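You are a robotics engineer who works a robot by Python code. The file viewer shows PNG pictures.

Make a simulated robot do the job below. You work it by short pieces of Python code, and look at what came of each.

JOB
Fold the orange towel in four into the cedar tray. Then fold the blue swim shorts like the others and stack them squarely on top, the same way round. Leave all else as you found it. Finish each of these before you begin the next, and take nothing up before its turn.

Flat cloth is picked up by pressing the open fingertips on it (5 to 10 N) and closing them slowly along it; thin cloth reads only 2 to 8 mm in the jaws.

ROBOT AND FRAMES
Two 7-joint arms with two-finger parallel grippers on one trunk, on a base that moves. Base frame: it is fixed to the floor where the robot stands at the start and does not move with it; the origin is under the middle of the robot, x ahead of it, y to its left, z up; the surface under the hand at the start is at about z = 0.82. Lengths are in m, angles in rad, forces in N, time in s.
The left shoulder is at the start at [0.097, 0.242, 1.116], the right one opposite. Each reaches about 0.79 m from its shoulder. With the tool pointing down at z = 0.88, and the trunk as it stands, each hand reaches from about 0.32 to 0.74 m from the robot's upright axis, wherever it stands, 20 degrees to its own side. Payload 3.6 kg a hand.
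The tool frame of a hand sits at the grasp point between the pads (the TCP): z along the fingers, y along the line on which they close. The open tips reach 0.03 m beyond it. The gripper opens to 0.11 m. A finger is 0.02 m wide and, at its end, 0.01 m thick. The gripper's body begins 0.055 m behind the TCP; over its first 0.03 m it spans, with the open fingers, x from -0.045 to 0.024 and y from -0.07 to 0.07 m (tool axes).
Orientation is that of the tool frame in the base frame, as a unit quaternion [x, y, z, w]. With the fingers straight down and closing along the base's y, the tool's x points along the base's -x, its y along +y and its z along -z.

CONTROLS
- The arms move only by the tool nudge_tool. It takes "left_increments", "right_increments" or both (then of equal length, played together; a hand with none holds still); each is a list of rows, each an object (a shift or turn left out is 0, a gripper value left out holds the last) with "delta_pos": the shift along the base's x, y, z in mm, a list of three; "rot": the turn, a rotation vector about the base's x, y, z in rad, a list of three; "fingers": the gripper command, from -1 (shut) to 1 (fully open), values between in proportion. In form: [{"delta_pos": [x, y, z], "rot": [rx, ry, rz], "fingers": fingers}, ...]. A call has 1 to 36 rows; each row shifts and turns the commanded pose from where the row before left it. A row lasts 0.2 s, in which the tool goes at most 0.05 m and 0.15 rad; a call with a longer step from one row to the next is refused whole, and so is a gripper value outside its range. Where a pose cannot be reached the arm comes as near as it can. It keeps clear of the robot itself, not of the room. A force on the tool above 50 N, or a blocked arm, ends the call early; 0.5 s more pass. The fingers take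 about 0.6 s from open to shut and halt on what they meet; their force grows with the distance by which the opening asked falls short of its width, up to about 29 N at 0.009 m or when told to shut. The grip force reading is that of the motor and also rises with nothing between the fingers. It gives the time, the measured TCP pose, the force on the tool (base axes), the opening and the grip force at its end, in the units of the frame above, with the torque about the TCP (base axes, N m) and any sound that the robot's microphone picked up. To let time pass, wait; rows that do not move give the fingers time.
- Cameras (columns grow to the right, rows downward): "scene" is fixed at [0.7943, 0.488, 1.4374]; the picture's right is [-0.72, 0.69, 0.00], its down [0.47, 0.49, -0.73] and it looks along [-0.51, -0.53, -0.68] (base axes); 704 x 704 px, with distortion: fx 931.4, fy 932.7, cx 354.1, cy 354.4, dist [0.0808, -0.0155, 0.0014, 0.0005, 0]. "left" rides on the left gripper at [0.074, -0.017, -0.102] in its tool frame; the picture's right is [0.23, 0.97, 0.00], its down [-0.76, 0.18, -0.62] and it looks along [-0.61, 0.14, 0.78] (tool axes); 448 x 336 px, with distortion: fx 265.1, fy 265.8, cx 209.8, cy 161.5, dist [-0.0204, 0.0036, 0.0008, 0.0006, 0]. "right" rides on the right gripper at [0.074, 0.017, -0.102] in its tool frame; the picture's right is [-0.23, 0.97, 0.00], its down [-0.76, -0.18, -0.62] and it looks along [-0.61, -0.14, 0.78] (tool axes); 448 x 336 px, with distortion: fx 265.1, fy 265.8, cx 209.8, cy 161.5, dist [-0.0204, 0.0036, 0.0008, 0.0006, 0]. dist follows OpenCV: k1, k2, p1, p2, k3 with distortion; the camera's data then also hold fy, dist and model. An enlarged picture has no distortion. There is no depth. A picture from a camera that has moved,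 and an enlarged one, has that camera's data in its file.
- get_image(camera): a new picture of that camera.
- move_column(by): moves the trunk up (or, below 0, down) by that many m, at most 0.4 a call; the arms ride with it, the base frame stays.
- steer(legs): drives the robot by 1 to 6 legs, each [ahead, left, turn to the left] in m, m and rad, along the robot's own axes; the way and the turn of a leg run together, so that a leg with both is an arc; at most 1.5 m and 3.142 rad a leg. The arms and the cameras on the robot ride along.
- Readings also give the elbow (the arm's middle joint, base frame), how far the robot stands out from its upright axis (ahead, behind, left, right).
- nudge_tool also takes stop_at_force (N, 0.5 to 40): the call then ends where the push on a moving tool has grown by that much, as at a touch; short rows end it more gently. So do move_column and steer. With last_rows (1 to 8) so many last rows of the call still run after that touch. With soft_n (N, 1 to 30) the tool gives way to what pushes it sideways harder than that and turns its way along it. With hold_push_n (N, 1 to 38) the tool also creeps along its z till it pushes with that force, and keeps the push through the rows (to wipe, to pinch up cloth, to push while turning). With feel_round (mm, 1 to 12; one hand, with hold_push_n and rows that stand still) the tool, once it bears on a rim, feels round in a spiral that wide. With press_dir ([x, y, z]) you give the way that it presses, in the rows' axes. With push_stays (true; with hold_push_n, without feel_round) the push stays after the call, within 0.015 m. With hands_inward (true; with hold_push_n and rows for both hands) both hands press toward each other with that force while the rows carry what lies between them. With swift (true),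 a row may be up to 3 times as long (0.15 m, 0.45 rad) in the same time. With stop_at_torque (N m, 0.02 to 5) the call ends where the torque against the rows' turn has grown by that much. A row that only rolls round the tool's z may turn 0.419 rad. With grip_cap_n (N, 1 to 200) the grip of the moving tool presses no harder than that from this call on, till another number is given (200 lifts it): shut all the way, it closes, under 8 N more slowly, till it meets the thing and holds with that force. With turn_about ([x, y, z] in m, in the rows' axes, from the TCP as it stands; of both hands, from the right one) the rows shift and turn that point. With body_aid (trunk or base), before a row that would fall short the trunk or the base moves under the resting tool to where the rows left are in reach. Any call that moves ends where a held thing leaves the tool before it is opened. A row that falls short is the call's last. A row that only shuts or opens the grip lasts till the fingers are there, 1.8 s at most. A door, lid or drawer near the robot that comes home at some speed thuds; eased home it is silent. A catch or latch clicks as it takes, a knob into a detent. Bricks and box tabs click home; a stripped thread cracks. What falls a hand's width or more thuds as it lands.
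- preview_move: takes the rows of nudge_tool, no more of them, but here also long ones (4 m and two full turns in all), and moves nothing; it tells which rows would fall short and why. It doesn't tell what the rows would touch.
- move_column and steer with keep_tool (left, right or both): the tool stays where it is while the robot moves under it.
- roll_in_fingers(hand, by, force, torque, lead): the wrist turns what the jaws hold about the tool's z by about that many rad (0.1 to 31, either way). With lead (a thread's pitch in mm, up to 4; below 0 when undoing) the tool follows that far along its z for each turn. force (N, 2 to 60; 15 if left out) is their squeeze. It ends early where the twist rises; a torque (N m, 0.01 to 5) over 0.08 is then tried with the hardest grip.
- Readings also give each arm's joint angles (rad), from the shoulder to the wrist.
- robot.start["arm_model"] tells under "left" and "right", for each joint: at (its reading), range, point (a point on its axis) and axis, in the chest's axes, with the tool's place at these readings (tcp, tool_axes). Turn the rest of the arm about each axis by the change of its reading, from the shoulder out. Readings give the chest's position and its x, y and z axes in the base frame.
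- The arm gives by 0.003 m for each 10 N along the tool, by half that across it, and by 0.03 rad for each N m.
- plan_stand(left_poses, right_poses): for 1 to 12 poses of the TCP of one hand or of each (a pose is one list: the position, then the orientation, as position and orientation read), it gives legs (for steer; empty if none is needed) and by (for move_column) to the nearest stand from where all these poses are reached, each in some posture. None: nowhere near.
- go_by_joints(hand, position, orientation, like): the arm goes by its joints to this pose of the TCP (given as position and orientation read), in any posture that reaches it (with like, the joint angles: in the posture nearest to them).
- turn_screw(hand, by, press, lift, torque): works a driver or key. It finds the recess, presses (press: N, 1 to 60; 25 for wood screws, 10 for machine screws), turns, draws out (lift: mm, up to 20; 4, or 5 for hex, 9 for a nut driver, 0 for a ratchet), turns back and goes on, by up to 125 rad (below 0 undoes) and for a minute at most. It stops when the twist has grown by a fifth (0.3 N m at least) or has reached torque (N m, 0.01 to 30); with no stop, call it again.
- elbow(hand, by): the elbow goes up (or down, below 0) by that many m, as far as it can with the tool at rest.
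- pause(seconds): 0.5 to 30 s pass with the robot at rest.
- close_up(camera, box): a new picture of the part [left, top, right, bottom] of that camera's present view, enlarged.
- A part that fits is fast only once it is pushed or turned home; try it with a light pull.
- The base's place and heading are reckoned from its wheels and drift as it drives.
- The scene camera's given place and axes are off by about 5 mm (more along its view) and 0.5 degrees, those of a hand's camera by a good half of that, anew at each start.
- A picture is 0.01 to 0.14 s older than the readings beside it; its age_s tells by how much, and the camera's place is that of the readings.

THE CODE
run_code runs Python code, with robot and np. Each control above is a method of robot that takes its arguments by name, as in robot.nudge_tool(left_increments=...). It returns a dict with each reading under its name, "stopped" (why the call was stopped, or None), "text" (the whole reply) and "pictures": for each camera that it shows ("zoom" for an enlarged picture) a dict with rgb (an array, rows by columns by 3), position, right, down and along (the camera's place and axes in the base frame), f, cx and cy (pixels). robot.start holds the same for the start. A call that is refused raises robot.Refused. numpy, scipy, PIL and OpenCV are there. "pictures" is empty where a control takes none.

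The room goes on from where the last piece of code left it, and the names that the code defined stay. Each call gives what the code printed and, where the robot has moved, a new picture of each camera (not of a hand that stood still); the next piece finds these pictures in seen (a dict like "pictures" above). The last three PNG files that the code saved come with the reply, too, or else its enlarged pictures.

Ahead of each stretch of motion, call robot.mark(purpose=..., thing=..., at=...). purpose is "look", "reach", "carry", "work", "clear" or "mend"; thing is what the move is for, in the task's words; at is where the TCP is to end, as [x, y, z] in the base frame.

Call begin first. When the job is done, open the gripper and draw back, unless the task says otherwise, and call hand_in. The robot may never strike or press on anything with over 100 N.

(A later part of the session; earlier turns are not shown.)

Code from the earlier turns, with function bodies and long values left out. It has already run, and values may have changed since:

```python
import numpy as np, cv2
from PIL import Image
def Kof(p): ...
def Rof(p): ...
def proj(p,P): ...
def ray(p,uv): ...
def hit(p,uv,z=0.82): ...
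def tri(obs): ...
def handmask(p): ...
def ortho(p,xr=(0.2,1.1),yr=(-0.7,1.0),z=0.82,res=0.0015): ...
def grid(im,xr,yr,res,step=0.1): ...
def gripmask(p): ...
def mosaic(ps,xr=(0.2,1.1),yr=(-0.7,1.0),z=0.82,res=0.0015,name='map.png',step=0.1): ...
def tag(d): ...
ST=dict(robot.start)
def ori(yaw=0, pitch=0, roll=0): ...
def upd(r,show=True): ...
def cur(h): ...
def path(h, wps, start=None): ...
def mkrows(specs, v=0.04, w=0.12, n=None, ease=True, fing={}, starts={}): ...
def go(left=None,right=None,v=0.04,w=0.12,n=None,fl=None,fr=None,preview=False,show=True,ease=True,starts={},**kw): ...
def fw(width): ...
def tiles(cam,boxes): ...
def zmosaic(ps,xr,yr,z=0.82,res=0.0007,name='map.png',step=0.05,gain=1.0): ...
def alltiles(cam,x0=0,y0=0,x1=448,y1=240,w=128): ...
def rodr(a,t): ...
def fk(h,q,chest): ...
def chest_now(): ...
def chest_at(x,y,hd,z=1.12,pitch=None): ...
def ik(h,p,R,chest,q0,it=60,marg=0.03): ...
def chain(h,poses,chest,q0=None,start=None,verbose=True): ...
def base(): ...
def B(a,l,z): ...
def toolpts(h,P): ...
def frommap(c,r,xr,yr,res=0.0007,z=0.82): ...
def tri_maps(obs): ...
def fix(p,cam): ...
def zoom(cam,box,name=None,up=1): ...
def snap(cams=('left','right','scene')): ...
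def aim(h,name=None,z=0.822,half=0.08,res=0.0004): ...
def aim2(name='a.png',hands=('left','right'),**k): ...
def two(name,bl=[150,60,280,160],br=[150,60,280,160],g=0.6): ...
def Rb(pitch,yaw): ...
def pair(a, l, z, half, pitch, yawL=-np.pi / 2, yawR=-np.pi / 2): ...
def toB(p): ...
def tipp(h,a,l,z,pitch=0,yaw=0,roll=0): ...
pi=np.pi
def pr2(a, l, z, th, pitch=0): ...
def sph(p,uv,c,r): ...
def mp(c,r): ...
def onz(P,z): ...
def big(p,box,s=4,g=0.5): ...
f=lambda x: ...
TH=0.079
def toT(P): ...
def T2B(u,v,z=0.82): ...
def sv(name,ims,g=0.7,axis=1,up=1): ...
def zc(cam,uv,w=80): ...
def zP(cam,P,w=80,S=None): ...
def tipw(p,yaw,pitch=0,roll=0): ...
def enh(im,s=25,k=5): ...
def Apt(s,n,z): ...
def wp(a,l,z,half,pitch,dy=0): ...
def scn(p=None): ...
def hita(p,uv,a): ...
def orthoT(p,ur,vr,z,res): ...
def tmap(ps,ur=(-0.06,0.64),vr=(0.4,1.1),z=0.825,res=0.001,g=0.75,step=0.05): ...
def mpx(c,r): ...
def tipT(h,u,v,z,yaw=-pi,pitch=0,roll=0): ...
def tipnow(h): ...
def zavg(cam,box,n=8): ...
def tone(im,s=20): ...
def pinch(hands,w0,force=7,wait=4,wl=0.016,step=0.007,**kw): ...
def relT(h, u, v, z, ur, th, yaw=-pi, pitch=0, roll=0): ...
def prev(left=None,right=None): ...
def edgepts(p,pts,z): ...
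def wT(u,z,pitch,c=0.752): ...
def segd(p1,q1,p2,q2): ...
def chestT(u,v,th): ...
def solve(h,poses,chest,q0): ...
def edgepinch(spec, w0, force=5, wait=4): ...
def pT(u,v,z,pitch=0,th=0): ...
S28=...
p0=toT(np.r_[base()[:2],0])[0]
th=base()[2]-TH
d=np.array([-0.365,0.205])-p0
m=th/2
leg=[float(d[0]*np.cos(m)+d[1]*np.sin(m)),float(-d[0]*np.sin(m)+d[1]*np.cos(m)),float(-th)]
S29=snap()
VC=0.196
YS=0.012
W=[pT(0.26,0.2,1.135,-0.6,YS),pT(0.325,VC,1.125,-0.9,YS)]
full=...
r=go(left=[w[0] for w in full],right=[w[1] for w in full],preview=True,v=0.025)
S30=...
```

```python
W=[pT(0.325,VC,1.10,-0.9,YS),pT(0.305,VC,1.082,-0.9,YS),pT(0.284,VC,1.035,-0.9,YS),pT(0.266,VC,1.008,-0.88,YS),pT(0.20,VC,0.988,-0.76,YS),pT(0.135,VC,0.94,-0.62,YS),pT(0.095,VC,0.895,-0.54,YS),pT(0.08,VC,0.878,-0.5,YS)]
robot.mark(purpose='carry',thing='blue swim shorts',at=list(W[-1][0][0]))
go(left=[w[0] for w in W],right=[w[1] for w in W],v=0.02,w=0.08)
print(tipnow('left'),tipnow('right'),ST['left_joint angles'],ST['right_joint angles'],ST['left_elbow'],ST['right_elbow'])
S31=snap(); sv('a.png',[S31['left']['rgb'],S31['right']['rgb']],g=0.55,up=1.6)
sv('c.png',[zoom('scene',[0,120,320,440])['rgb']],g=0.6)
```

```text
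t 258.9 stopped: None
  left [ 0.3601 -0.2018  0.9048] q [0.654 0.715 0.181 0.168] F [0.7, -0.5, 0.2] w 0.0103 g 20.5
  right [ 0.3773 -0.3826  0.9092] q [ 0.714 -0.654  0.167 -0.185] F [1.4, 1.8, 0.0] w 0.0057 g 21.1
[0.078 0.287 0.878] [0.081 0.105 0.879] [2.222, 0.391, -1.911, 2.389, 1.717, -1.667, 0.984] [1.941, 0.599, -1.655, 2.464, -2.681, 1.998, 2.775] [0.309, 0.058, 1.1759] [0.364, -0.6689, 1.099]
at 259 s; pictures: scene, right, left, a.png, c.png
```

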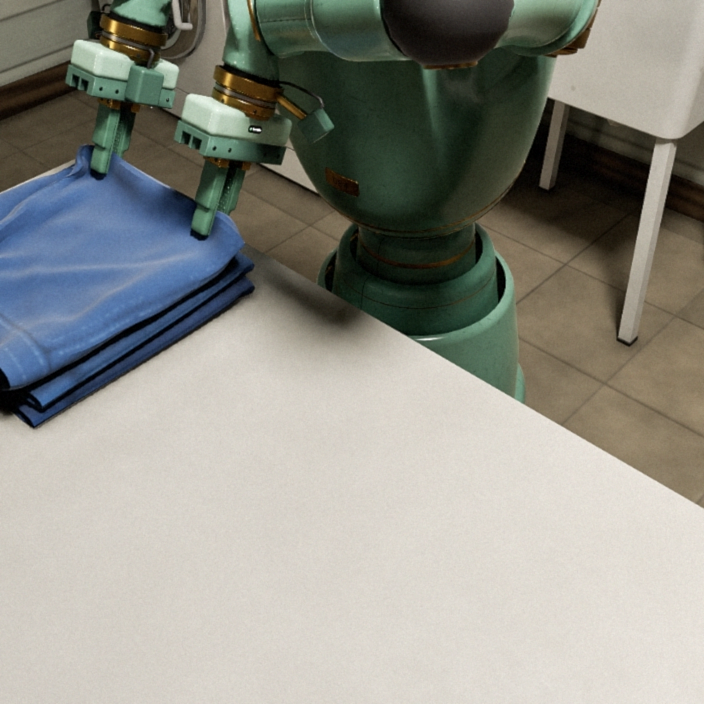

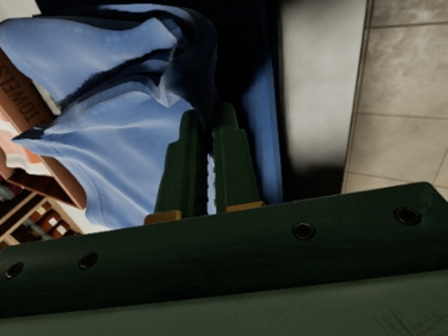

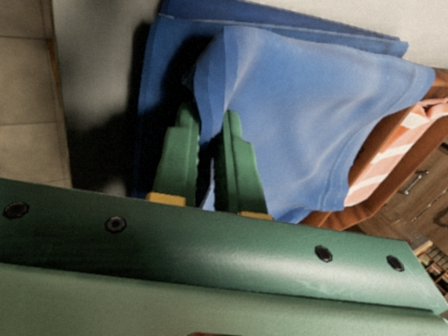

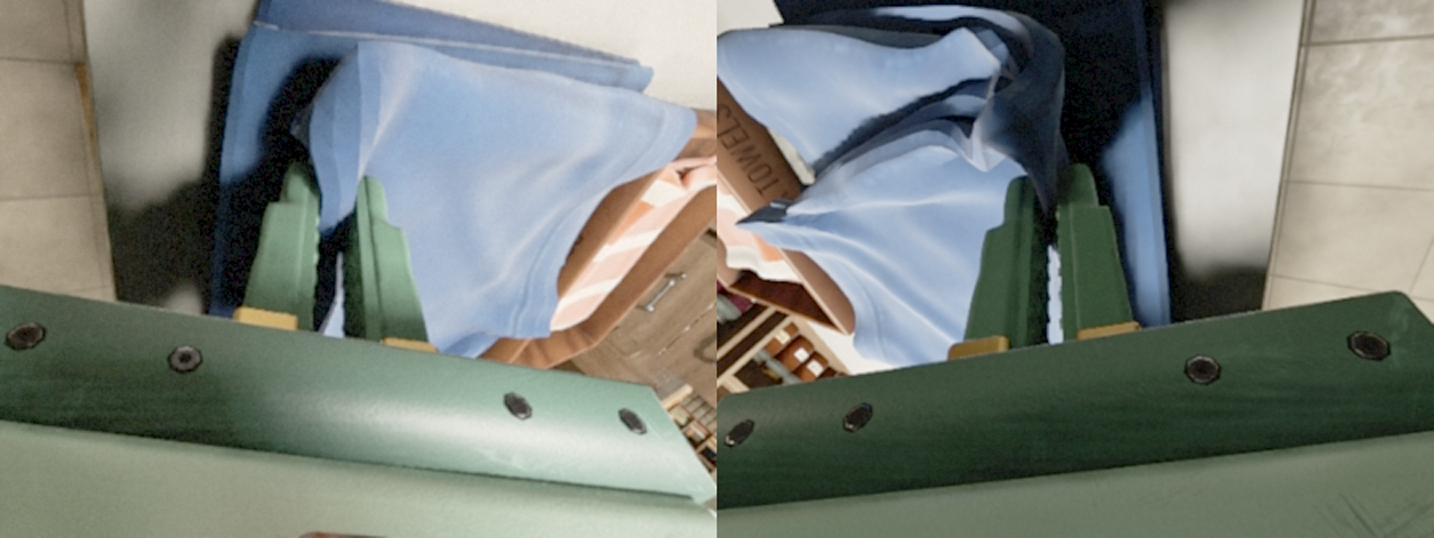

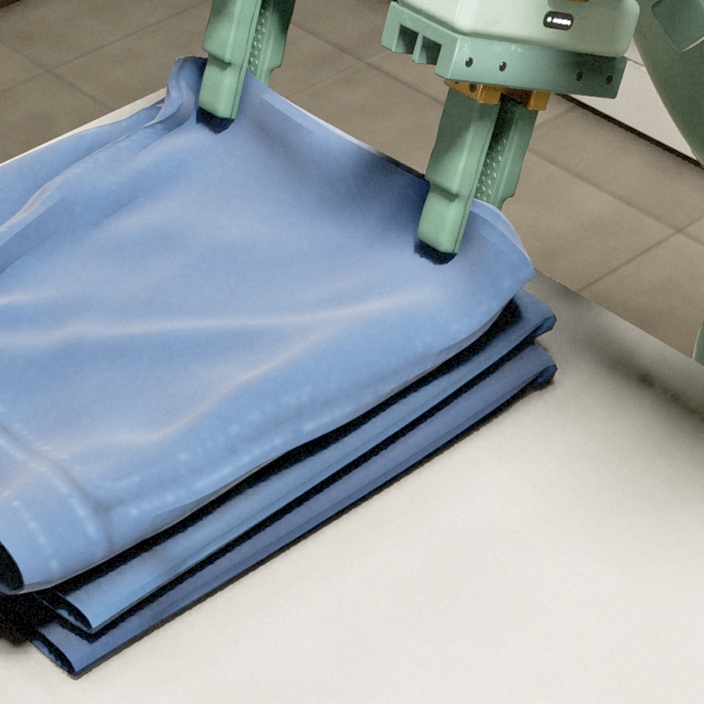

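```python
sc=scn(S31['scene'])
for nm,a,b in(('stack waist corner',[42,408],[408,43]),('our waist corner',[10,388],[436,70]),('stack fold corner',[254,266],[155,16]),('our fold corner',[243,241],[224,27])):
    X,e=tri([(sc,a),(S31['left'],b)]); print(nm,toT(X),round(X[2],3),np.round(e,3))
print(toT(hit(S31['left'],[[408,43],[155,16],[132,195]],0.85)),toT(hit(S31['left'],[[436,70],[224,27]],0.875)))
print(toT(hit(S31['right'],[[266,5],[275,200]],0.853)))
W=[pT(0.067,VC,0.871,-0.45,YS)]
go(left=[w[0] for w in W],right=[w[1] for w in W],preview=True);
```

```text
stack waist corner [[0.315 0.343]] 0.843 [0.003 0.003]
our waist corner [[0.331 0.33 ]] 0.873 [0.005 0.005]
stack fold corner [[0.052 0.333]] 0.844 [0.004 0.004]
our fold corner [[0.067 0.341]] 0.887 [0.002 0.002]
[[0.304 0.341]
 [0.053 0.331]
 [0.049 0.204]] [[0.334 0.326]
 [0.077 0.336]]
[[0.053 0.058]
 [0.059 0.198]]
1 rows; every row is in reach
at 259 s; pictures: scene
```

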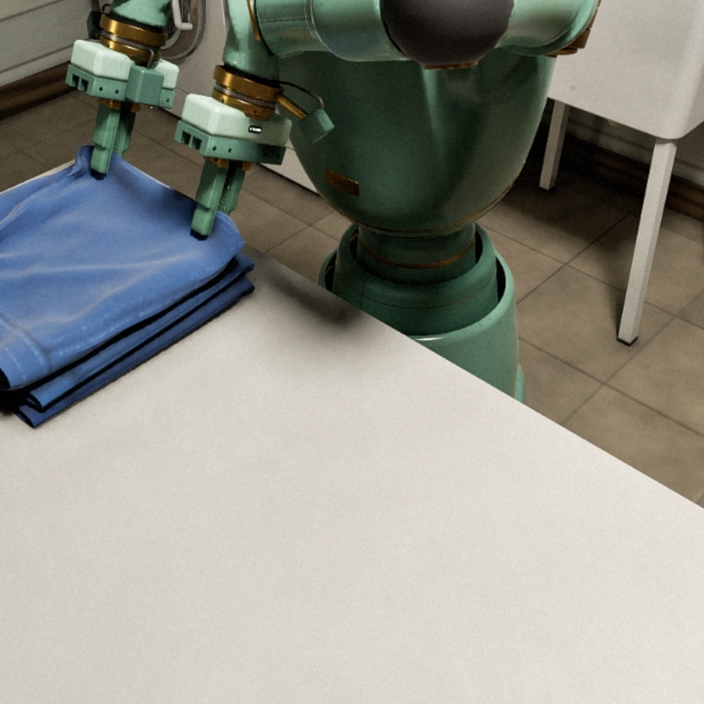

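```python
W=[pT(0.067,VC+0.002,0.868,-0.46,YS)]
go(left=[w[0] for w in W],right=[w[1] for w in W],n=3)
robot.mark(purpose='clear',thing='blue swim shorts',at=list(tipT('left',0.16,0.36,1.08,-pi/2,-0.1)[0]))
rows=[{'fingers':fw(0.032)},{}]
upd(robot.nudge_tool(left_increments=rows,right_increments=rows))
a=pT(0.058,VC+0.002,0.915,-0.38,YS)
L=[a[0],tipT('left',0.09,0.31,0.99,-pi/2,-0.2),tipT('left',0.15,0.35,1.08,-pi/2,-0.05)]
Rr=[a[1],tipT('right',0.09,0.085,0.99,-1.5*pi,-0.2),tipT('right',0.15,0.04,1.08,-1.5*pi,-0.05)]
r=go(left=L,right=Rr,preview=True)
if 'every row is in reach' in r['text']:
    go(left=L,right=Rr,v=0.035,fl=(1,0.5),fr=(1,0.5))
    S32=snap()
    TL32=alltiles('left',0,0,448,240,w=160);TR32=alltiles('right',0,0,448,240,w=160)
    Image.fromarray(np.hstack([tmap(T,(-0.02,0.42),(-0.03,0.40),z=zz,res=0.0007,g=0.65) for T,zz in((TL32,0.855),(TR32,0.859))])).save('a.png')
    sv('c.png',[zoom('scene',[0,120,320,440])['rgb']],g=0.6)
```

```text
t 260.0 stopped: None
  left [ 0.3482 -0.2019  0.8951] q [0.655 0.72  0.169 0.155] F [1.2, -0.1, 0.9] w 0.0103 g 20.2
  right [ 0.3647 -0.3811  0.8991] q [ 0.719 -0.656  0.154 -0.169] F [2.2, 1.5, 2.3] w 0.0062 g 22.9
t 260.7 stopped: None
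  left [ 0.3477 -0.2011  0.8944] q [0.655 0.72  0.168 0.154] F [-0.4, -0.2, -0.1] w 0.0322 g 0.1
  right [ 0.3637 -0.3813  0.8987] q [ 0.719 -0.656  0.154 -0.169] F [0.3, 1.7, 0.0] w 0.0322 g 0.1
8 rows; every row is in reach
t 263.7 stopped: None
  left [ 0.4393 -0.1325  1.1092] q [0.681 0.732 0.019 0.018] F [-0.2, -0.4, -0.4] w 0.11 g 0.0
  right [ 0.4644 -0.4412  1.114 ] q [ 0.736 -0.677  0.017 -0.018] F [0.4, 0.3, -0.6] w 0.11 g 0.1
at 264 s; pictures: scene, right, left, a.png, c.png
```

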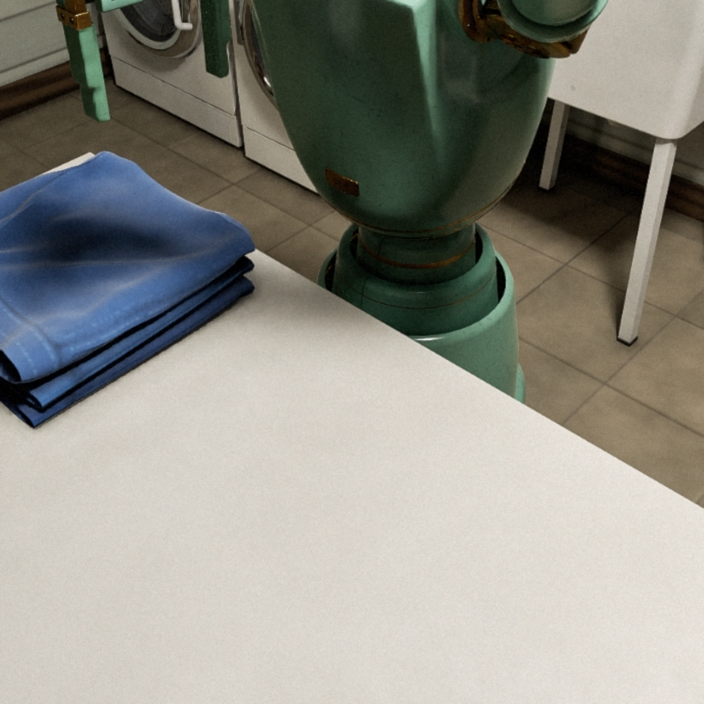

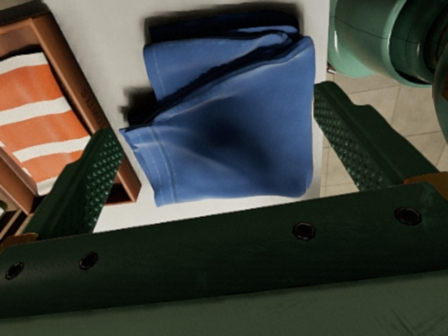

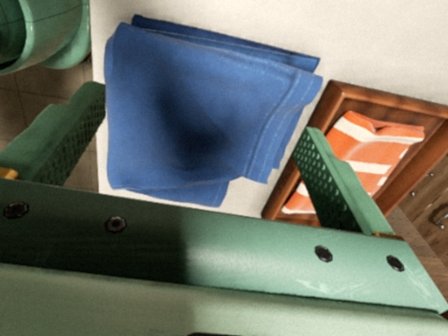

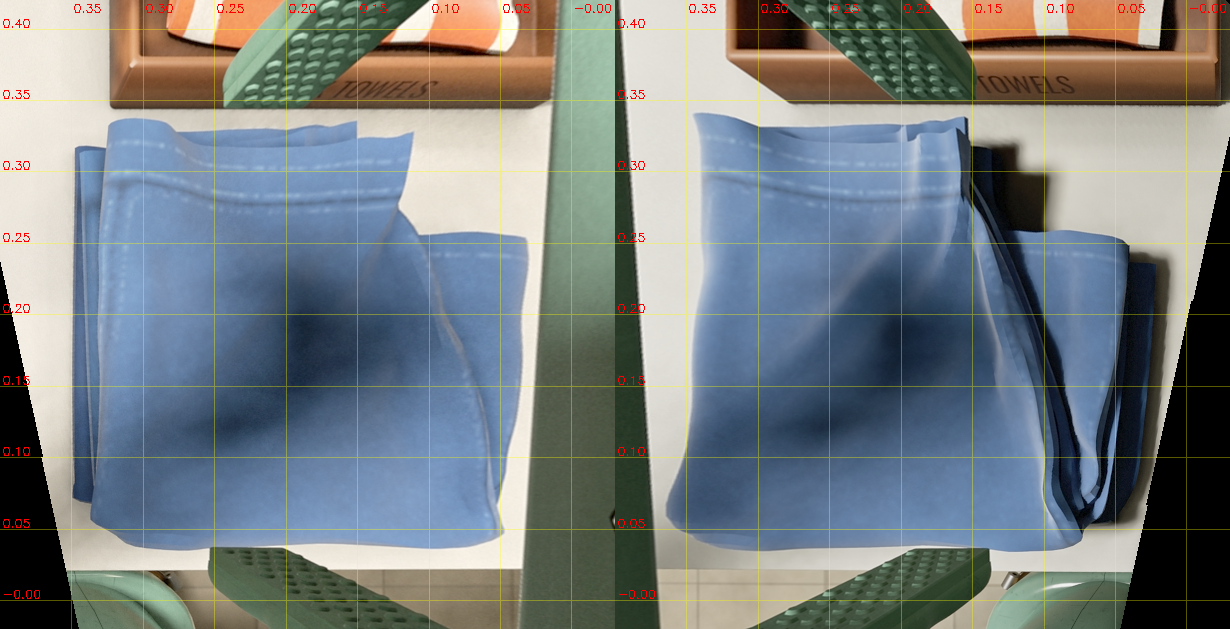

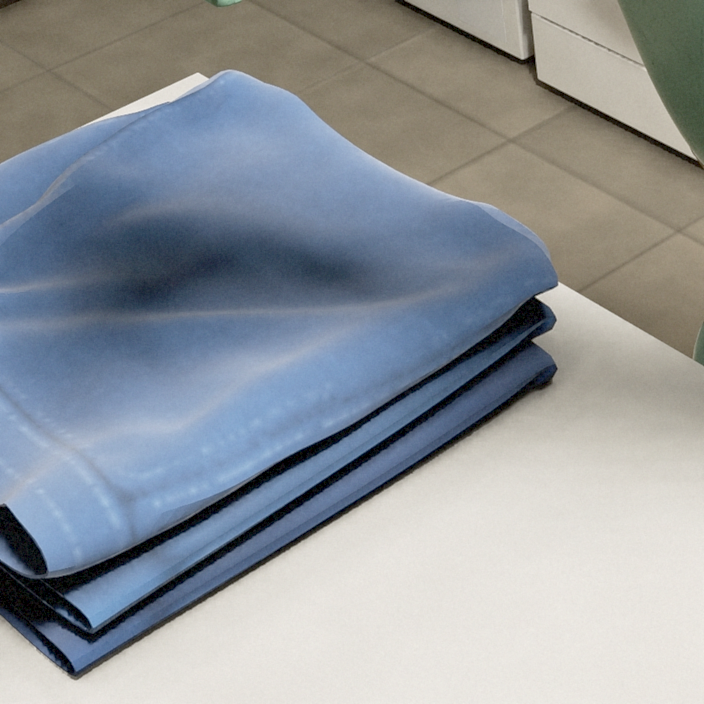

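```python
from PIL import Image
r=robot.get_image(camera="scene")
Image.fromarray(r["pictures"]["scene"]["rgb"]).save("final_scene.png")
r=robot.get_image(camera="left")
Image.fromarray(r["pictures"]["left"]["rgb"]).resize((896,672)).save("final_left.png")
r=robot.get_image(camera="right")
Image.fromarray(r["pictures"]["right"]["rgb"]).resize((896,672)).save("final_right.png")
print(r["text"][:1500])
```

```text
taken
at 264 s; pictures: final_scene.png, final_left.png, final_right.png
```

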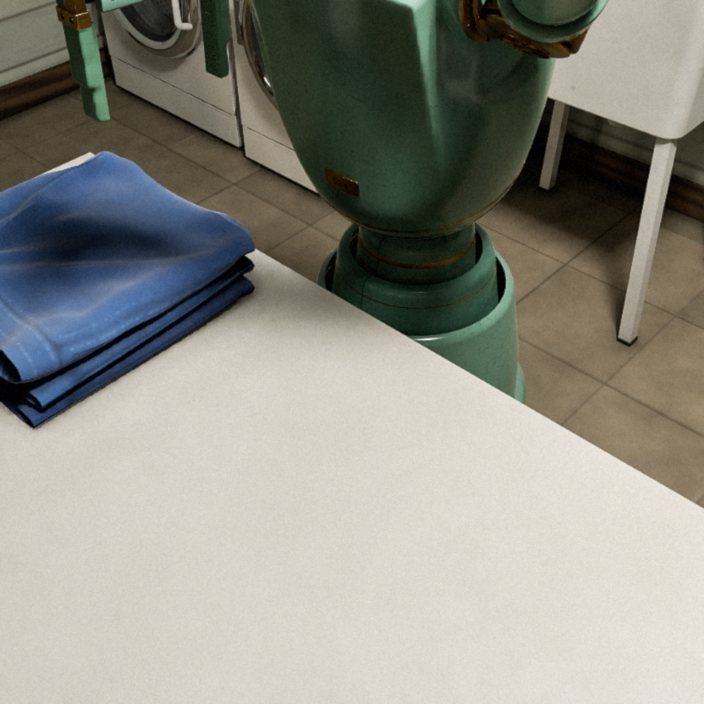

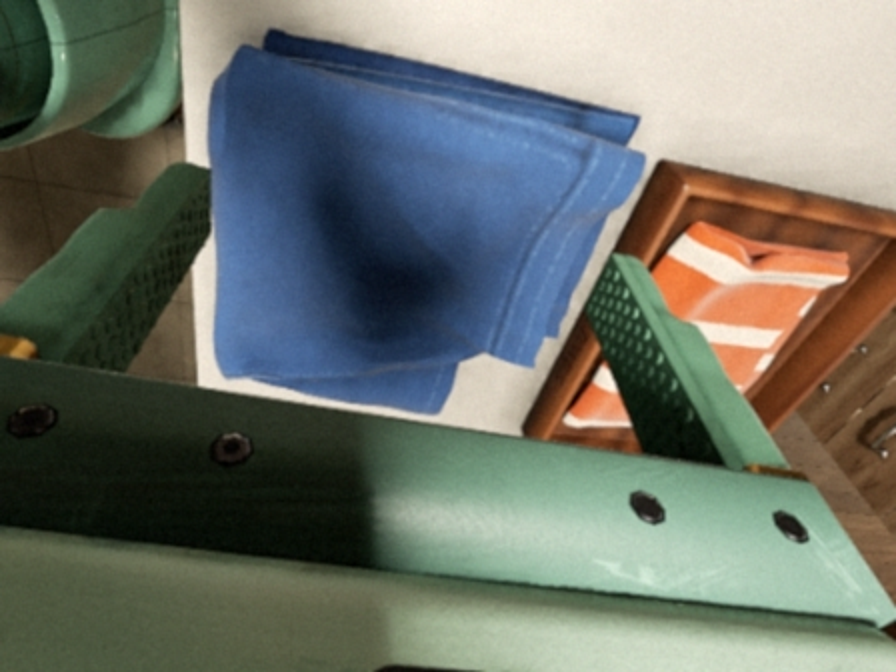

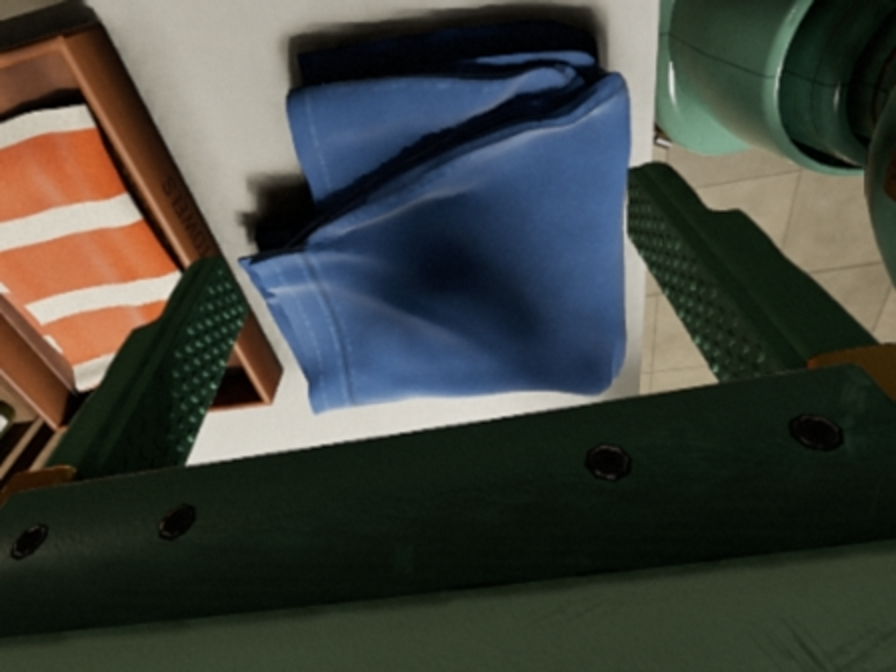

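Request:
hand_in()

```text
Handed in.
```

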